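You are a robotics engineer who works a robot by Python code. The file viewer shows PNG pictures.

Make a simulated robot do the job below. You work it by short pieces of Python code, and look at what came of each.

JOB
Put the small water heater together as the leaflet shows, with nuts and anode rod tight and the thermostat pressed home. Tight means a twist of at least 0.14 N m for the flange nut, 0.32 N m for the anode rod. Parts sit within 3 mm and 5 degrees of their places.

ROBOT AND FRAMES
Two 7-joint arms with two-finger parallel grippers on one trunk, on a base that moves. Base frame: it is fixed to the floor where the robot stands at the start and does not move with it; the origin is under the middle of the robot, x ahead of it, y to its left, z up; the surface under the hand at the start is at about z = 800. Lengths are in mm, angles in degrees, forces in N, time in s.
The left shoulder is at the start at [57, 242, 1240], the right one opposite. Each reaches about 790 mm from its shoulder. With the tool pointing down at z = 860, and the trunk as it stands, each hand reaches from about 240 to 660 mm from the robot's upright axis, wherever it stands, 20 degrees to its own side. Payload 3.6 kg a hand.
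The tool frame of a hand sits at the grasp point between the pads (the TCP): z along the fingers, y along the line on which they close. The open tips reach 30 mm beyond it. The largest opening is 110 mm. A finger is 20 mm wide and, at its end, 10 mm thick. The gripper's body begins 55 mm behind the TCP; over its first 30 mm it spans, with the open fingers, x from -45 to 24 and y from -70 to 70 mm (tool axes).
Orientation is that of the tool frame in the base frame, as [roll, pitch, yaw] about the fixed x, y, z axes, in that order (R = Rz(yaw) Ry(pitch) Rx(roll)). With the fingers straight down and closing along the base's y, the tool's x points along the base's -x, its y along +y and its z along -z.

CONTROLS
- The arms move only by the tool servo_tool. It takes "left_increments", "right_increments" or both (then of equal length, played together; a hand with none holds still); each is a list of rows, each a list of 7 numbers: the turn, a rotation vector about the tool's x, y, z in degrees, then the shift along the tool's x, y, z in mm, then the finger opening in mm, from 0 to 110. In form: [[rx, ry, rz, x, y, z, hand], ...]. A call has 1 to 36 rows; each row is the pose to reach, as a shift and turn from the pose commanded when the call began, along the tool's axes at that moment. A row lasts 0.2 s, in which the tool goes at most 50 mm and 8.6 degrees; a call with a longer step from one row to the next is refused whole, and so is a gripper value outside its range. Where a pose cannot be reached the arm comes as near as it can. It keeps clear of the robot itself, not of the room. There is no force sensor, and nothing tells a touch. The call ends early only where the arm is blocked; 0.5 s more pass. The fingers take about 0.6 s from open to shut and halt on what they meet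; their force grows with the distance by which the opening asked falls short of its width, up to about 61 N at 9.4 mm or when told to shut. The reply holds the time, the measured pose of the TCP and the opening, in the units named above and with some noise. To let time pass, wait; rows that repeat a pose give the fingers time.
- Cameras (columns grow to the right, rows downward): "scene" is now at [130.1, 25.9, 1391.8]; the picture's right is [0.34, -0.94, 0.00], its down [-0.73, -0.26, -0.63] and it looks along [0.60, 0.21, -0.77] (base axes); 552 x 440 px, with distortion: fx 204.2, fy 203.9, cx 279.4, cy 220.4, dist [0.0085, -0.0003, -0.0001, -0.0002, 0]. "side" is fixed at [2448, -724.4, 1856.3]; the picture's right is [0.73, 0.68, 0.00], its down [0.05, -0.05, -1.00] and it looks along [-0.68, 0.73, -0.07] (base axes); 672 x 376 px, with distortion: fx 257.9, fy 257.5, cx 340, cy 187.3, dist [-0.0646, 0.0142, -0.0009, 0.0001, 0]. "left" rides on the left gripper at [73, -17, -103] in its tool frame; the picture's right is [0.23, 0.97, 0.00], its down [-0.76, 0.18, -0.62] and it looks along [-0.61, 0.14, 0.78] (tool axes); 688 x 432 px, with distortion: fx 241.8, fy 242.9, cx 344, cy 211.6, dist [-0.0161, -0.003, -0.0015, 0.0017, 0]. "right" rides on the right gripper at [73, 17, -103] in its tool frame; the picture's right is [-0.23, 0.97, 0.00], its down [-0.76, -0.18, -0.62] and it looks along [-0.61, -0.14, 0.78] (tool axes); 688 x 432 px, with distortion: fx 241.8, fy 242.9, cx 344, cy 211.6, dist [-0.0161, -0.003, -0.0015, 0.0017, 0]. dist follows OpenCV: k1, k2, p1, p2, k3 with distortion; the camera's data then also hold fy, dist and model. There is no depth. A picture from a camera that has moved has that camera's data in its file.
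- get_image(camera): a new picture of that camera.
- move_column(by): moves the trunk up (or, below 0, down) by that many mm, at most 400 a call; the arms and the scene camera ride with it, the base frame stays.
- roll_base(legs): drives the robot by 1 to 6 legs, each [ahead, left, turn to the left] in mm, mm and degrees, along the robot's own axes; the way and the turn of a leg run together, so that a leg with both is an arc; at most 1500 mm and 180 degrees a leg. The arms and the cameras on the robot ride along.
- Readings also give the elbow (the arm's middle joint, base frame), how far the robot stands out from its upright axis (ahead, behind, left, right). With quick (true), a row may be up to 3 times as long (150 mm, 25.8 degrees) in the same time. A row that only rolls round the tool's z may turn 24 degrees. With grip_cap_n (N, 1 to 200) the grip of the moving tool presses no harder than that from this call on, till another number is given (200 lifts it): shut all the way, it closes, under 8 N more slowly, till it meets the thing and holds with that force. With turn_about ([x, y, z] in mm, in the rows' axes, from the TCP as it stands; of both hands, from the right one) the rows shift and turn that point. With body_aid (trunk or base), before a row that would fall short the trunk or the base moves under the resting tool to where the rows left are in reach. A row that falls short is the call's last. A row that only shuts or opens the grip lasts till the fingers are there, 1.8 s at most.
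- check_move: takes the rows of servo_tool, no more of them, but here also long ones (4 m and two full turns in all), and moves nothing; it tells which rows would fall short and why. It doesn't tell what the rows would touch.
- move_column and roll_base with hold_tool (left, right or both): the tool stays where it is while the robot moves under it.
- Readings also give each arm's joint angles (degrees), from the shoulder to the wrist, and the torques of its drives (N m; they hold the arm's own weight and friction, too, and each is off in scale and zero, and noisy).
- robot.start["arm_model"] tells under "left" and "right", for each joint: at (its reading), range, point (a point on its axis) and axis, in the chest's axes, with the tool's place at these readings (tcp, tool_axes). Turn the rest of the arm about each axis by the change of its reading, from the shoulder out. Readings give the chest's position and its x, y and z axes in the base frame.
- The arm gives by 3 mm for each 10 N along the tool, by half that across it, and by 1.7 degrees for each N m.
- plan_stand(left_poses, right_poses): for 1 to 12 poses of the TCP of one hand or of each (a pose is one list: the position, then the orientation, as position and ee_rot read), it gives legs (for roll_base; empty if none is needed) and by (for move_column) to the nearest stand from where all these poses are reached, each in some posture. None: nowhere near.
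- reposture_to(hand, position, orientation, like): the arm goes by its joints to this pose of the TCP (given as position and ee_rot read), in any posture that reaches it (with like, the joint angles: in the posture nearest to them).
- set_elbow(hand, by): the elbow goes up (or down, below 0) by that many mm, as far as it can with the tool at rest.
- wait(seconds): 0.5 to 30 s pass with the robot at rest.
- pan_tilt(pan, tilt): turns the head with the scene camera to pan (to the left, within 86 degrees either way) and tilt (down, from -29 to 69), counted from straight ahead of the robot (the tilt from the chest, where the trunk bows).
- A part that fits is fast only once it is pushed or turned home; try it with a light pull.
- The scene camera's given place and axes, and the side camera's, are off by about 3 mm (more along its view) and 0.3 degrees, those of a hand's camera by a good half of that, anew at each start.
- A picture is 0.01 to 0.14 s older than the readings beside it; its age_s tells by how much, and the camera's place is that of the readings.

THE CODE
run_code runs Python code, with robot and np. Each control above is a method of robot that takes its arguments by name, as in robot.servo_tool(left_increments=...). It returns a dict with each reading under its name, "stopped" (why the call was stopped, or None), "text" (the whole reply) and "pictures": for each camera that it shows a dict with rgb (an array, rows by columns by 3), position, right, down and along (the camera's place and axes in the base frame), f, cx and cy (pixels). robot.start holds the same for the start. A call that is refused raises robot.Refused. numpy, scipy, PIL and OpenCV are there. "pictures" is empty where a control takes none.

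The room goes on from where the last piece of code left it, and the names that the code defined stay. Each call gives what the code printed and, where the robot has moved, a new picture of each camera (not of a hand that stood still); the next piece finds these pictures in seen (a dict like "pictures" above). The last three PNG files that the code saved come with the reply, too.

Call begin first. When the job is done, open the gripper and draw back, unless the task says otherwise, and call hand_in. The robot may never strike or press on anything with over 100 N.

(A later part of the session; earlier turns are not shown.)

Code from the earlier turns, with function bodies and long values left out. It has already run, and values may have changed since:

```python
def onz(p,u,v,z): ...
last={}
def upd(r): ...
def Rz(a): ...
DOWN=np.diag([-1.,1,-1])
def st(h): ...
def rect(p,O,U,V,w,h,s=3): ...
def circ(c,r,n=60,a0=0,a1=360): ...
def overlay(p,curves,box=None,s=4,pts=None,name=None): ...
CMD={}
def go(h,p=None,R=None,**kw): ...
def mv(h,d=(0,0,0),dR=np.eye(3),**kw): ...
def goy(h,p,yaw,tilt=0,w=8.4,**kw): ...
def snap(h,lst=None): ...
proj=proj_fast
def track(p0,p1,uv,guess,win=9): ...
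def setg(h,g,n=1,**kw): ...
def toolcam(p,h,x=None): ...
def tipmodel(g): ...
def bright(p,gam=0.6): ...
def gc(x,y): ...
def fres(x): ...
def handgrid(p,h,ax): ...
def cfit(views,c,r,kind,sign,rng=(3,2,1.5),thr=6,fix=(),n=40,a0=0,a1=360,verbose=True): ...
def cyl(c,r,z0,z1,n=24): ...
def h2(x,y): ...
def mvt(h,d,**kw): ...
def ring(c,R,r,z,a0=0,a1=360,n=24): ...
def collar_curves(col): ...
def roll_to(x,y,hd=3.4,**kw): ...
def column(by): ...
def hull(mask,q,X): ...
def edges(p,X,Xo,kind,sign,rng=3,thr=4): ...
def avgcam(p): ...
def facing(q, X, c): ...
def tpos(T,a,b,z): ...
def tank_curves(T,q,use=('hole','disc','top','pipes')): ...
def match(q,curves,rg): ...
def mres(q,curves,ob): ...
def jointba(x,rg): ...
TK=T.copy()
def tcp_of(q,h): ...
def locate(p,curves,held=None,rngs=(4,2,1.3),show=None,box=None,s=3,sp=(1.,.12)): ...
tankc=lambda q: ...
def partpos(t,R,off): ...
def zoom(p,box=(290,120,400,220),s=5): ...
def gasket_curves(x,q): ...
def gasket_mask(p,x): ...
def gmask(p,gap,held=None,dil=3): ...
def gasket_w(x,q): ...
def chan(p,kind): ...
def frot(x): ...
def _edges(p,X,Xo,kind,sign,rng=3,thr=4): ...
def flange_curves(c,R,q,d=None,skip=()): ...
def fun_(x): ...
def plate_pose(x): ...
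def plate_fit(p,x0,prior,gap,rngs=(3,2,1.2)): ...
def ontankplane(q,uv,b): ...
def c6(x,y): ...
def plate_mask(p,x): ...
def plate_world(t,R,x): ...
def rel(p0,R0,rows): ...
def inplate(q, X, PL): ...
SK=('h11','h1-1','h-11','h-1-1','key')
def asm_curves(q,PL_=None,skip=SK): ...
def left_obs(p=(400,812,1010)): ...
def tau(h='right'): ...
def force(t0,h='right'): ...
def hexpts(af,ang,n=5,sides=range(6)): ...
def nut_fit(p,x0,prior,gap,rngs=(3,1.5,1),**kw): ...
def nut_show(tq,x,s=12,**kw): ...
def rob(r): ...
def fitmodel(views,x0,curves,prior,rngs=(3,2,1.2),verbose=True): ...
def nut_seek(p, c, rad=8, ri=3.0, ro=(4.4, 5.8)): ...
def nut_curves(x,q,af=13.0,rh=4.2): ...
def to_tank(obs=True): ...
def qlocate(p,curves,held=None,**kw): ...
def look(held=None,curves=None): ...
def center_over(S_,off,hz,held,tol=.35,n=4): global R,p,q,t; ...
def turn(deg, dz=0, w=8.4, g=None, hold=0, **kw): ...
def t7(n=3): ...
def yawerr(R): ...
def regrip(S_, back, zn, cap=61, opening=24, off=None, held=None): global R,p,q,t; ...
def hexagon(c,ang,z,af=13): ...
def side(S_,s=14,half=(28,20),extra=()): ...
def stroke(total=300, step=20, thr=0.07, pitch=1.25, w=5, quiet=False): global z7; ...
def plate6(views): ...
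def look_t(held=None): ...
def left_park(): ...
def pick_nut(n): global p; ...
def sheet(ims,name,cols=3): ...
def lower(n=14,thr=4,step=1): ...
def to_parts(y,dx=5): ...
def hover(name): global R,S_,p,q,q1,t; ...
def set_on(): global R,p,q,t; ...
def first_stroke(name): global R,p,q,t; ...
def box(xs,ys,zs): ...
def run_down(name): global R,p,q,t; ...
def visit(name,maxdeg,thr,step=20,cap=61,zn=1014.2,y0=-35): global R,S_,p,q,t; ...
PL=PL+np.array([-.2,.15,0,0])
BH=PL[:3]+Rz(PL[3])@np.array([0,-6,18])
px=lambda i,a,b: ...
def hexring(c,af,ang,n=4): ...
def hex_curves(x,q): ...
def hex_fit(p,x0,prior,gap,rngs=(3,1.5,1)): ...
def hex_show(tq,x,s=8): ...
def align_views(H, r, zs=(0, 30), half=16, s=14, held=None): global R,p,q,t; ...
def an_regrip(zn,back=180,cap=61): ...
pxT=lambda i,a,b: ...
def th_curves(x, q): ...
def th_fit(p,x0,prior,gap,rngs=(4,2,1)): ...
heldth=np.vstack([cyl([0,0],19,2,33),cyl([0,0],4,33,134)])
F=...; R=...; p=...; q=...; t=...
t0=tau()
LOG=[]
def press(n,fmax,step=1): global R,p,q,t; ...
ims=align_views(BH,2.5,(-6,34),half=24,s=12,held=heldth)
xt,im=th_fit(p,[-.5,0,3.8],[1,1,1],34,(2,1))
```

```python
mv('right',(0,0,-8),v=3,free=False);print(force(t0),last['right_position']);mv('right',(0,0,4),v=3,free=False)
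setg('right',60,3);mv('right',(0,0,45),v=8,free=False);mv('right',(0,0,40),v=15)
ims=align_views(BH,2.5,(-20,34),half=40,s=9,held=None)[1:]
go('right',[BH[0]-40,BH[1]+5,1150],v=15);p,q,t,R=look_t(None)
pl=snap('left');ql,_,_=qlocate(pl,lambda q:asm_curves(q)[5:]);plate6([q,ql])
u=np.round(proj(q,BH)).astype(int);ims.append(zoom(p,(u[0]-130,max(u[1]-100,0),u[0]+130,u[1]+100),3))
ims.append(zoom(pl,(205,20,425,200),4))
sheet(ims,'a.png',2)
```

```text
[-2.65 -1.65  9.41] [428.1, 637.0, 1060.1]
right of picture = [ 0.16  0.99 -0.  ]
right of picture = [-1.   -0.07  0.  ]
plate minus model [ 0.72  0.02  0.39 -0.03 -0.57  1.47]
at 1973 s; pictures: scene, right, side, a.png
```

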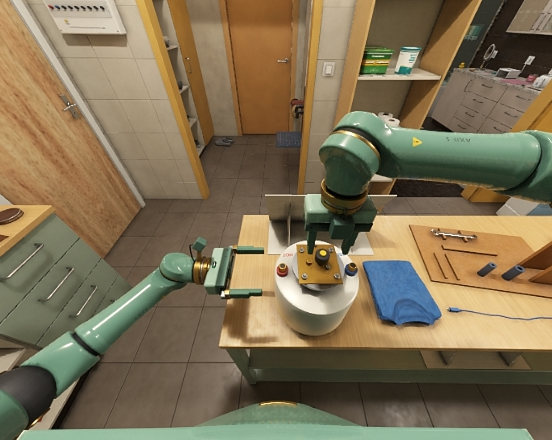

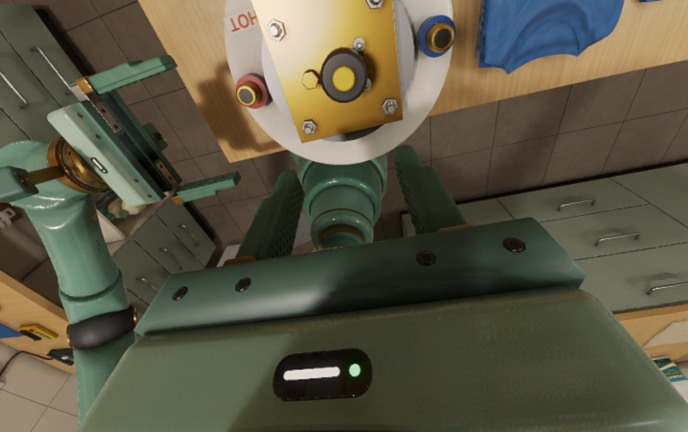

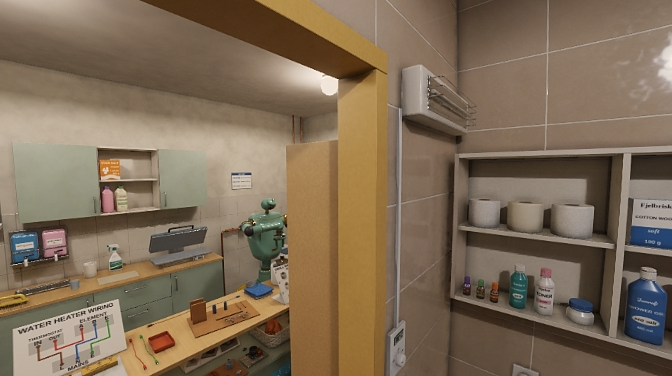

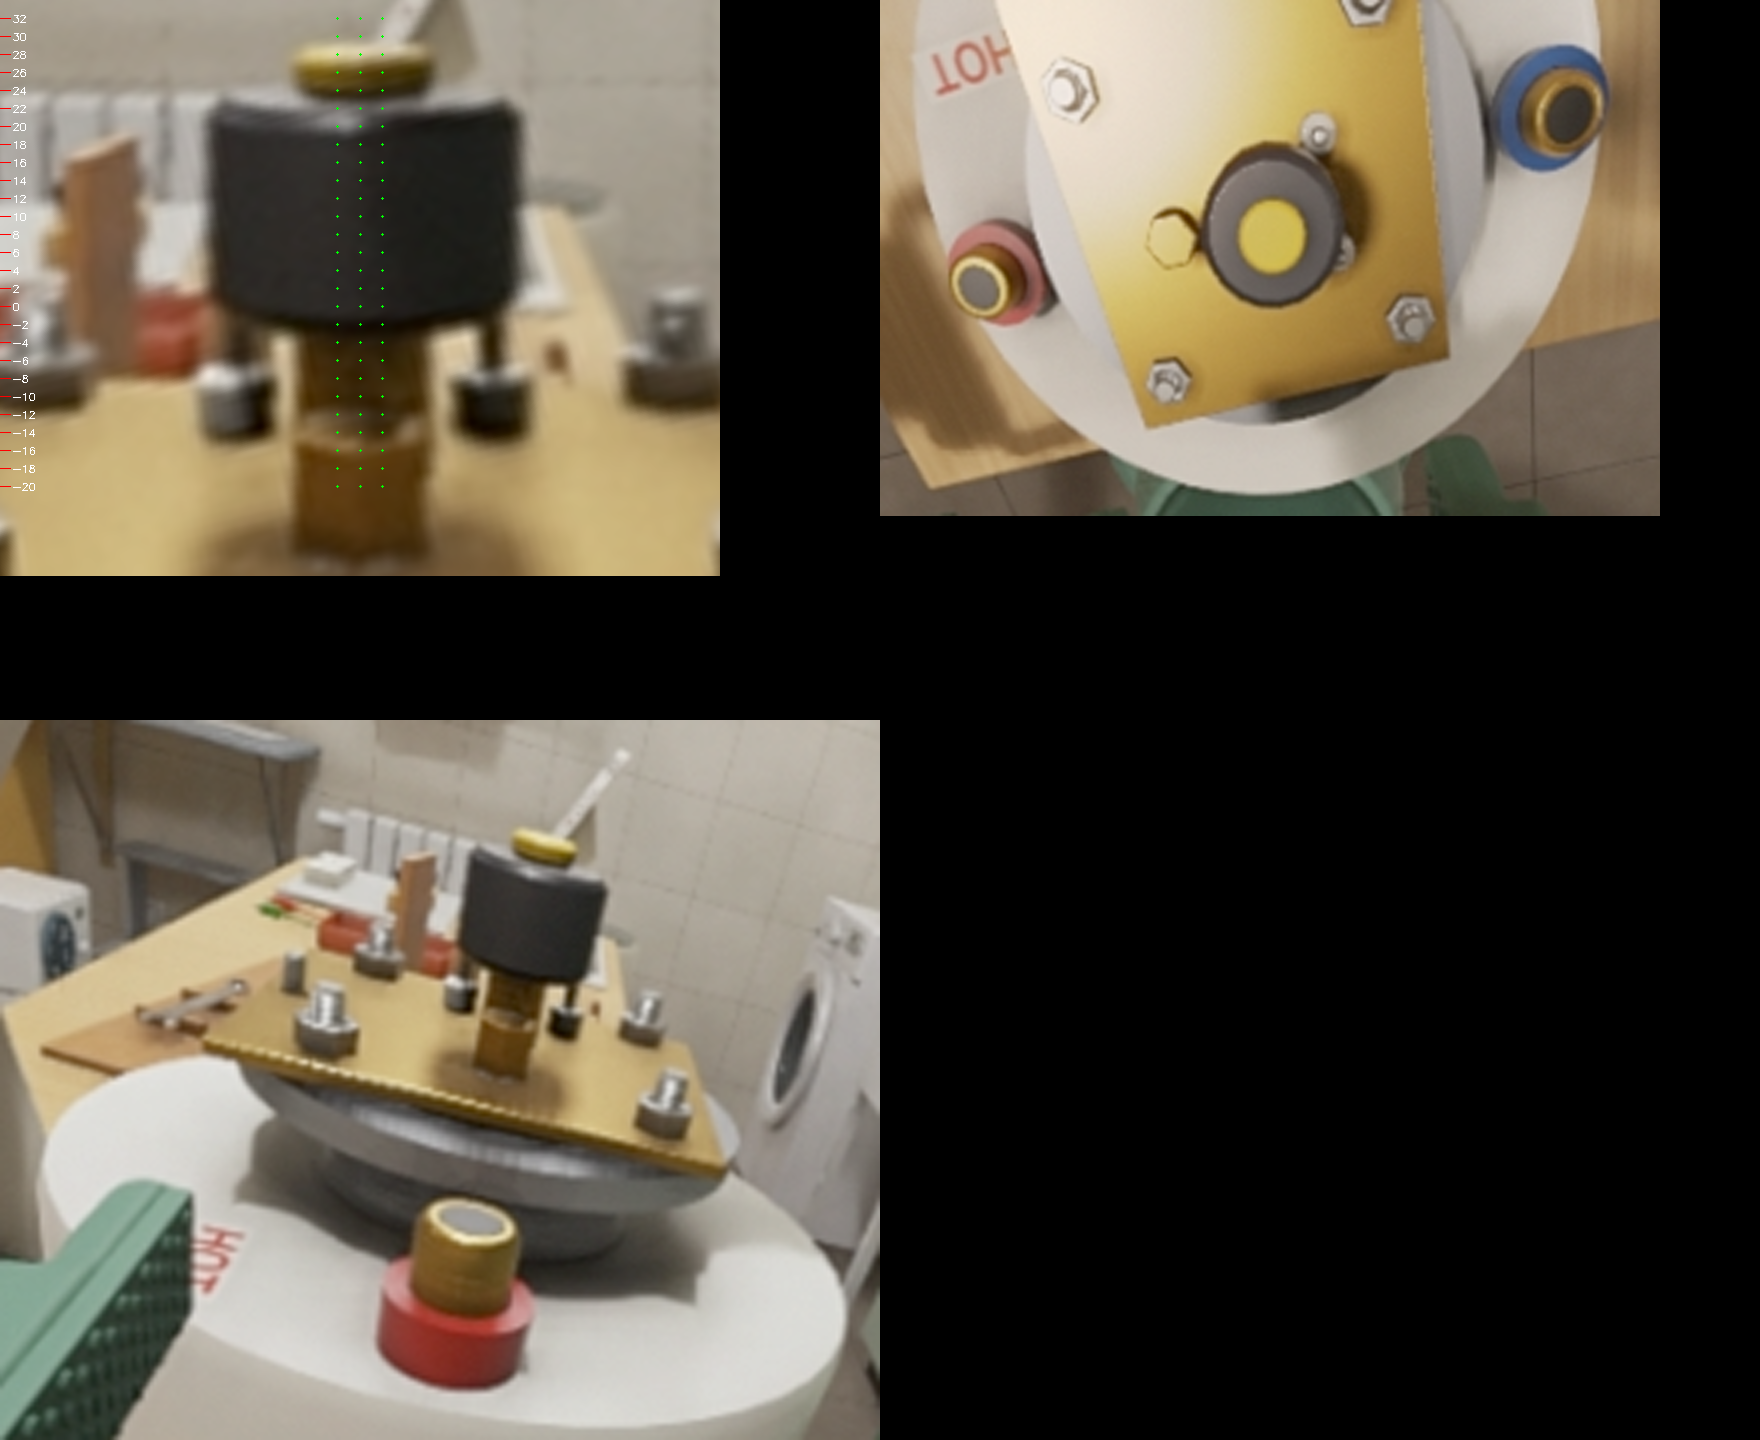

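```python
SK=tuple(SK)+('anode',);V=[]
for yw in (-177,-267,-90,0):
    off=Rz(yw)@DOWN@np.array([-15,0,0])
    goy('right',[PL[0]+off[0],PL[1]+off[1],1125],yw)
    p,q,t,R=look_t(None);V.append(q)
pl=snap('left');ql,_,_=qlocate(pl,lambda q:asm_curves(q)[5:])
x6=plate6(V+[ql])
ims=[]
for q in (V[0],V[3],ql):
    for sgn in (1,-1):
        c=tpos(TK,0,sgn*TK[9],TK[7]);u=np.round(proj(q,c+[0,0,12])).astype(int)
        if q is ql and sgn==-1: continue
        ims.append(overlay(bright(q,.8),[circ(c,14,24),circ(c+[0,0,12],14,24)],(max(u[0]-35,0),max(u[1]-35,0),u[0]+35,u[1]+35),6))
sheet(ims,'a.png',3);goy('right',None,-177)
```

```text
plate minus model [-0.08 -0.18 -0.2  -0.21  0.21 -0.09]
at 1991 s; pictures: scene, right, side, a.png
```

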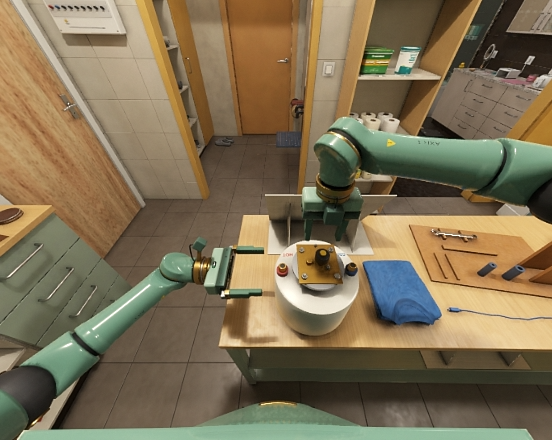

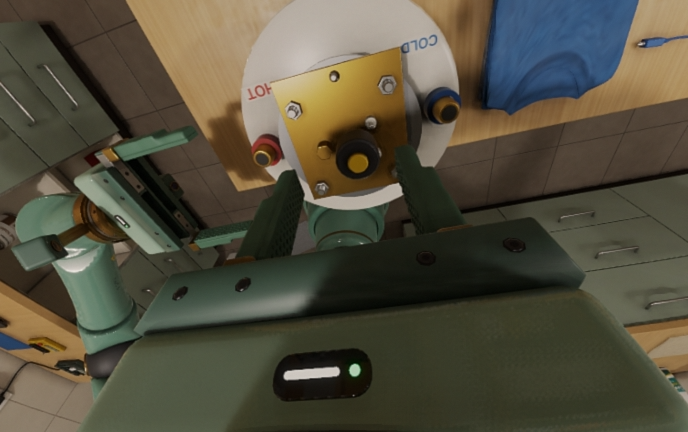

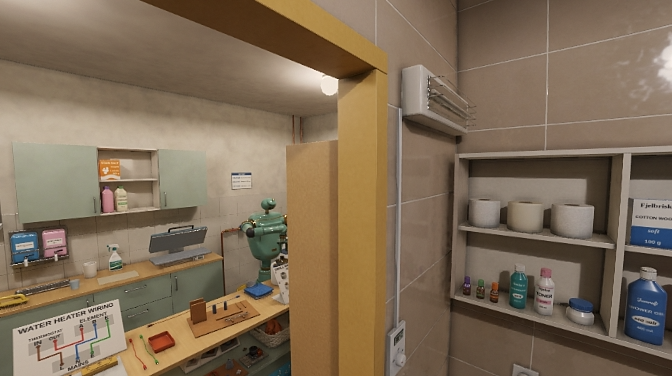

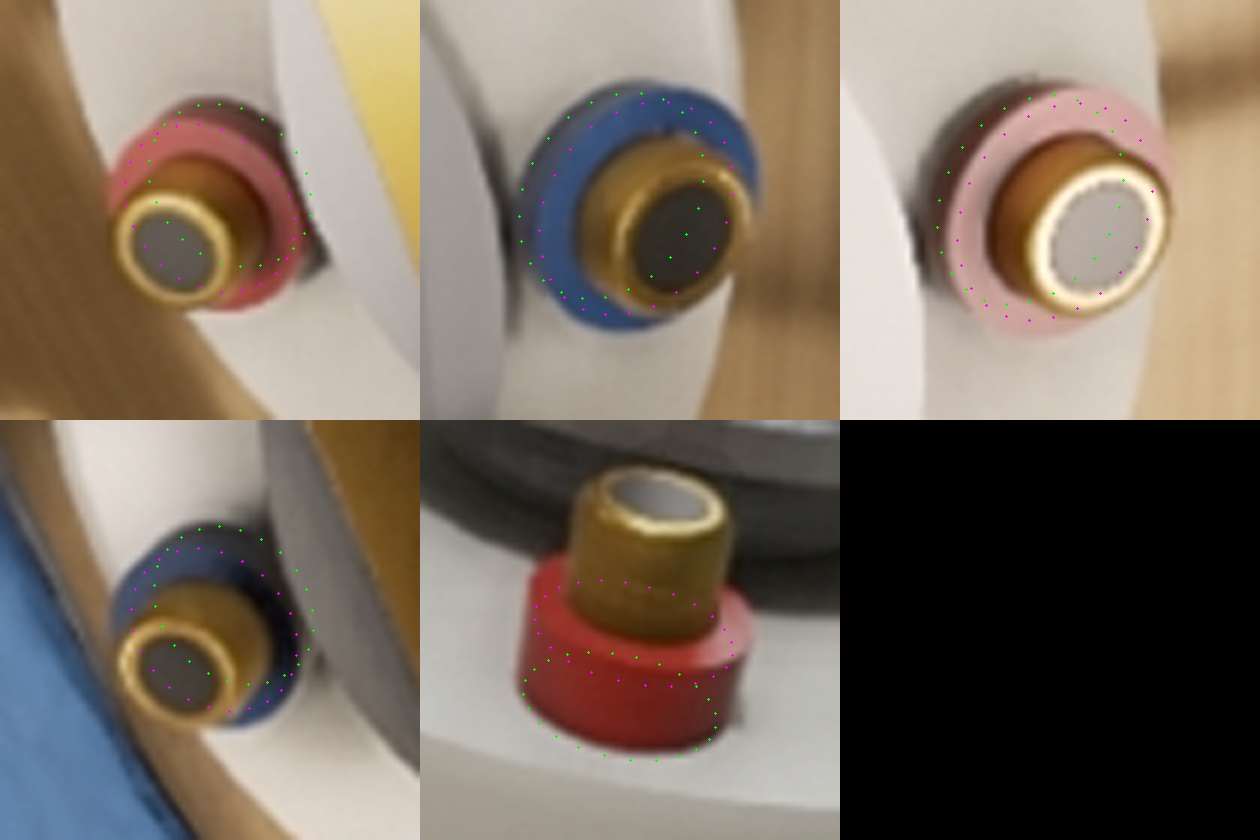

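```python
from scipy.ndimage import gaussian_filter
views=V+[ql]
# plane sweep on the HOT label
Lc=onz(V[0],258,91,972);print(Lc)
best=[]
for z in np.arange(966,979,.5):
    P=[]
    for q in (V[0],V[2],ql):
        im=rect(q,np.r_[Lc[:2]-[12,14],z],np.array([1.,0,0]),np.array([0,1.,0]),24,28,3).astype(float);g=(im[...,0]-im[...,1])/(im.mean(2)+10);g=gaussian_filter(g,1)-gaussian_filter(g,8);P.append(g/np.linalg.norm(g))
    best.append((z,round((P[0]*P[1]).sum(),2),round((P[0]*P[2]).sum(),2),round((P[1]*P[2]).sum(),2)))
for b_ in best: print(*b_)
def col_curves(x,q):
    c=np.array([x[0],x[1],0]);d=q['position'][:2]-c[:2];a=np.degrees(np.arctan2(d[1],d[0]));I=np.eye(3)
    return [(*ring(c,I,x[2],x[3],a-60,a+60,16),'rgb',0,4),(*ring(c,I,x[2],x[4],a-60,a+60,16),'rgb',0,4),(*ring(c,I,x[2],x[4],a+95,a+125,6),'rgb',0,4),(*ring(c,I,x[2],x[4],a-125,a-95,6),'rgb',0,4)]
ims=[]
for sgn,vs in ((1,[V[0],V[1],V[3],ql]),(-1,[V[0],V[2],V[3]])):
    c=tpos(TK,0,sgn*TK[9],0);x=fitmodel(vs,[c[0],c[1],15,972.5,986],col_curves,np.array([1,1,1,4,4.]))
    for q in vs[-3:]:
        u=np.round(proj(q,[c[0],c[1],984])).astype(int);ims.append(overlay(bright(q,.8),[k[0] for k in col_curves(x,q)],(max(u[0]-35,0),max(u[1]-35,0),u[0]+35,u[1]+35),6))
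sheet(ims,'a.png',3)
```

```text
[447.76 723.7  972.  ]
966.0 -0.09 0.04 0.03
966.5 -0.1 0.05 0.02
967.0 -0.1 0.06 0.02
967.5 -0.11 0.09 0.02
968.0 -0.1 0.11 0.02
968.5 -0.1 0.14 0.02
969.0 -0.1 0.17 0.02
969.5 -0.1 0.2 0.02
970.0 -0.1 0.22 0.02
970.5 -0.09 0.25 0.04
971.0 -0.09 0.27 0.04
971.5 -0.09 0.29 0.04
972.0 -0.08 0.3 0.06
972.5 -0.08 0.31 0.06
973.0 -0.08 0.32 0.06
973.5 -0.07 0.32 0.06
974.0 -0.07 0.33 0.06
974.5 -0.07 0.34 0.05
975.0 -0.07 0.35 0.05
975.5 -0.07 0.35 0.05
976.0 -0.07 0.36 0.04
976.5 -0.07 0.37 0.04
977.0 -0.07 0.38 0.04
977.5 -0.07 0.4 0.02
978.0 -0.07 0.42 0.02
978.5 -0.06 0.44 0.02
fit [421.04 734.6   15.89 972.81 986.39] n 132 med 0.16
fit [435.12 550.13  15.78 973.02 986.46] n 99 med 0.13
at 1991 s; pictures: a.png
```

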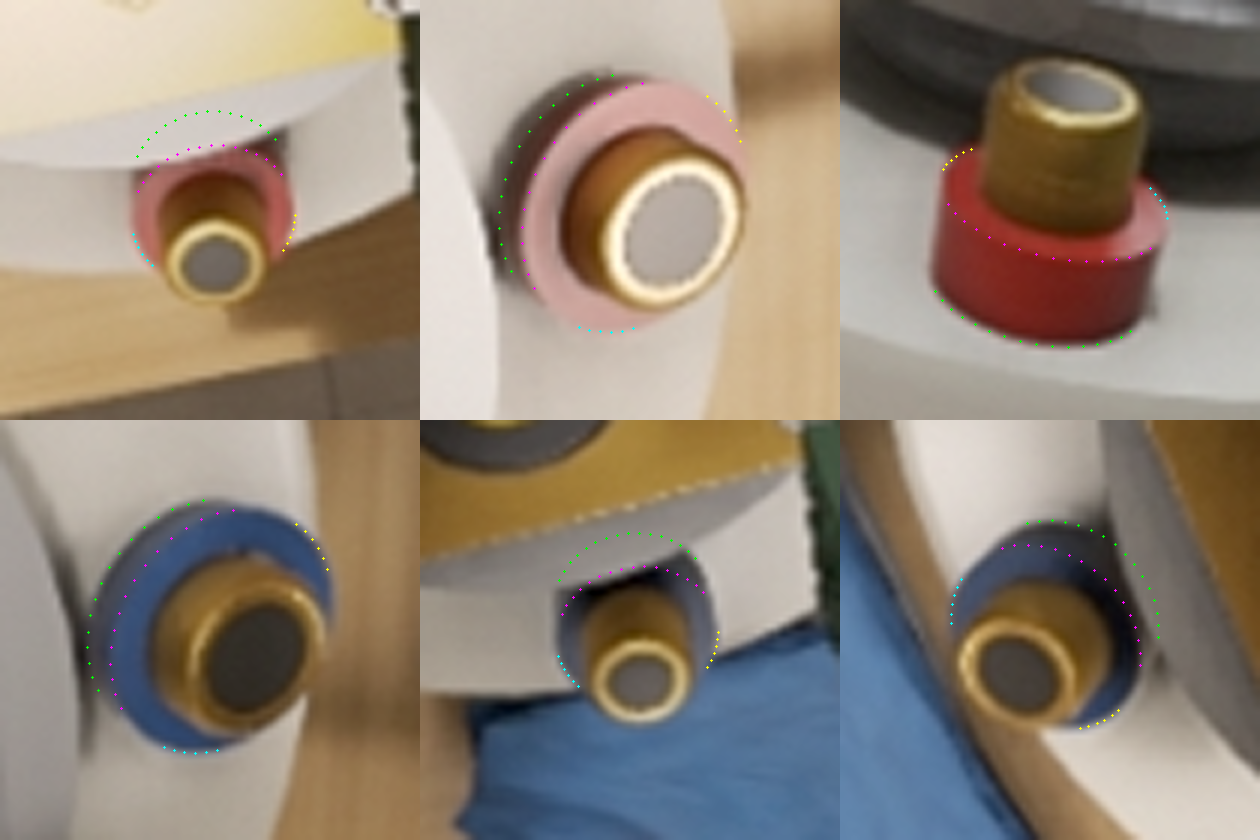

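```python
mv('right',(0,0,50),v=15);go('right',[400,430,1180],v=20);setg('right',110,3)
go('left',CMD['left'][0]+[0,50,40],v=15);go('left',[370,930,1150],v=20)
upd(robot.wait(seconds=2));st('right');st('left')
ps=snap('scene');u=np.round(proj(ps,PL[:3])).astype(int);sheet([zoom(ps,(u[0]-70,u[1]-60,u[0]+70,u[1]+75),6)],'a.png',1)
```

```text
right [ 401.3  429.9 1179.5] [-179.9    0.1    3. ] gap 109.6 q [ 106.5   68.7  -92.9  120.1 -120.7  117.5   13. ] stop None
left [ 370.1  930.  1149.8] [122.2 -89.7 -27.9] gap 109.4 q [  17.3   55.2  -21.3  109.6  -57.4   72.2 -101.6] stop None
at 2002 s; pictures: scene, right, left, side, a.png
```

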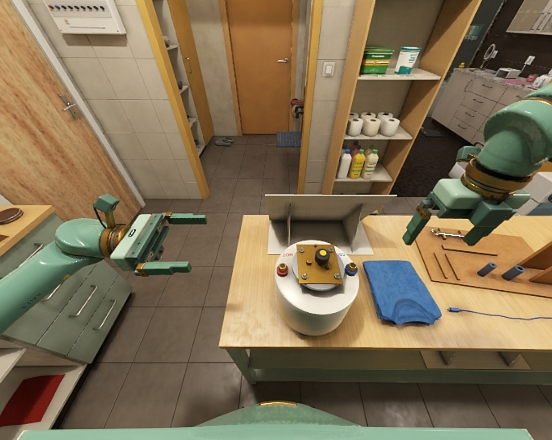

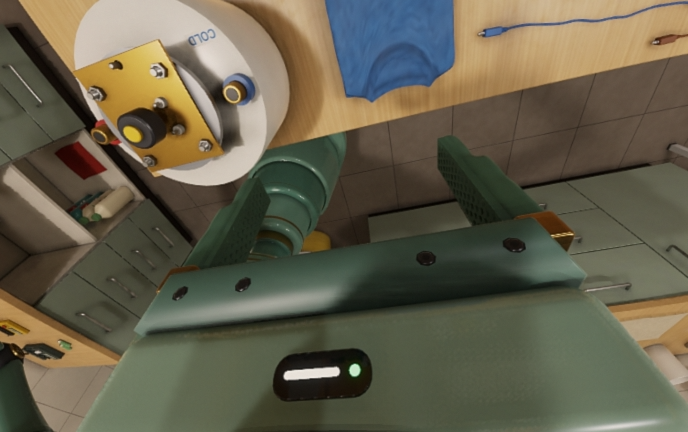

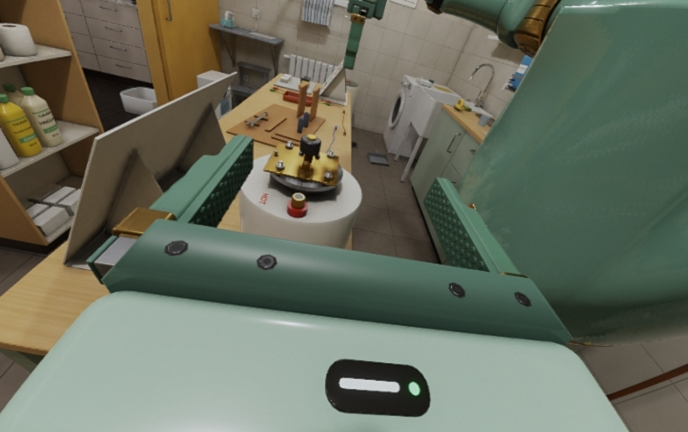

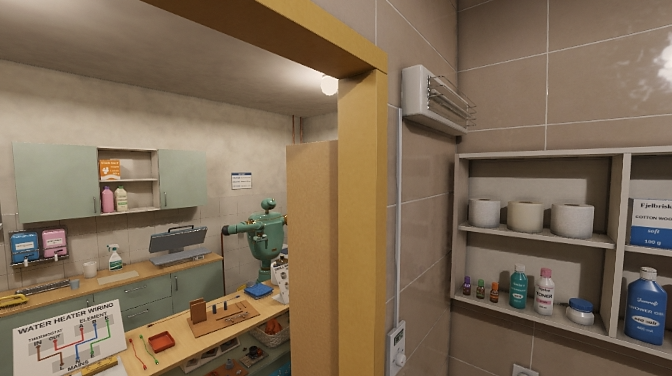

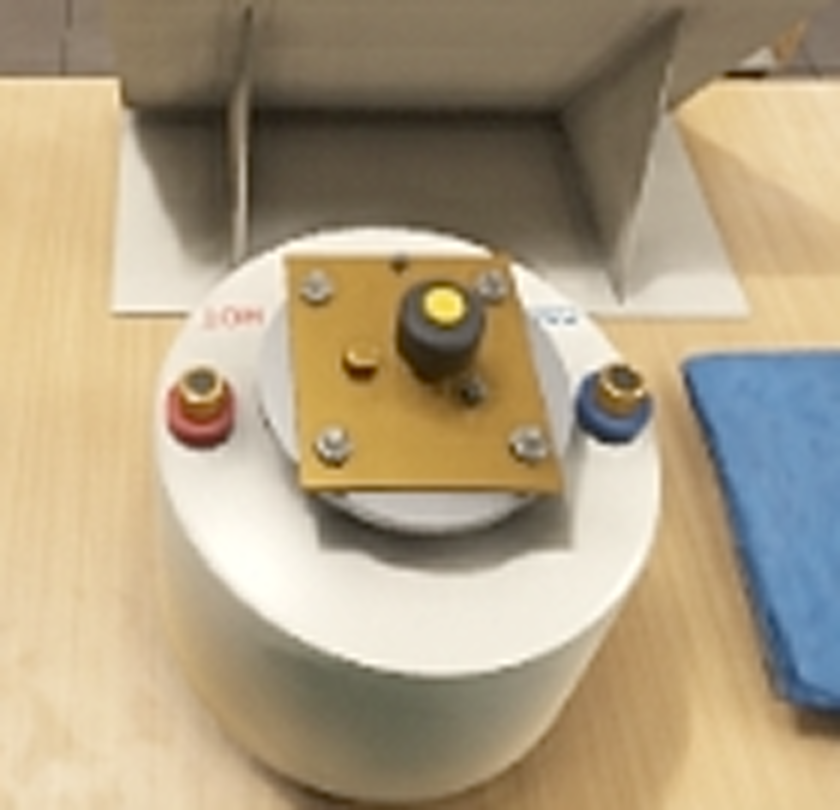

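Request:
hand_in()

```text
Handed in.
```

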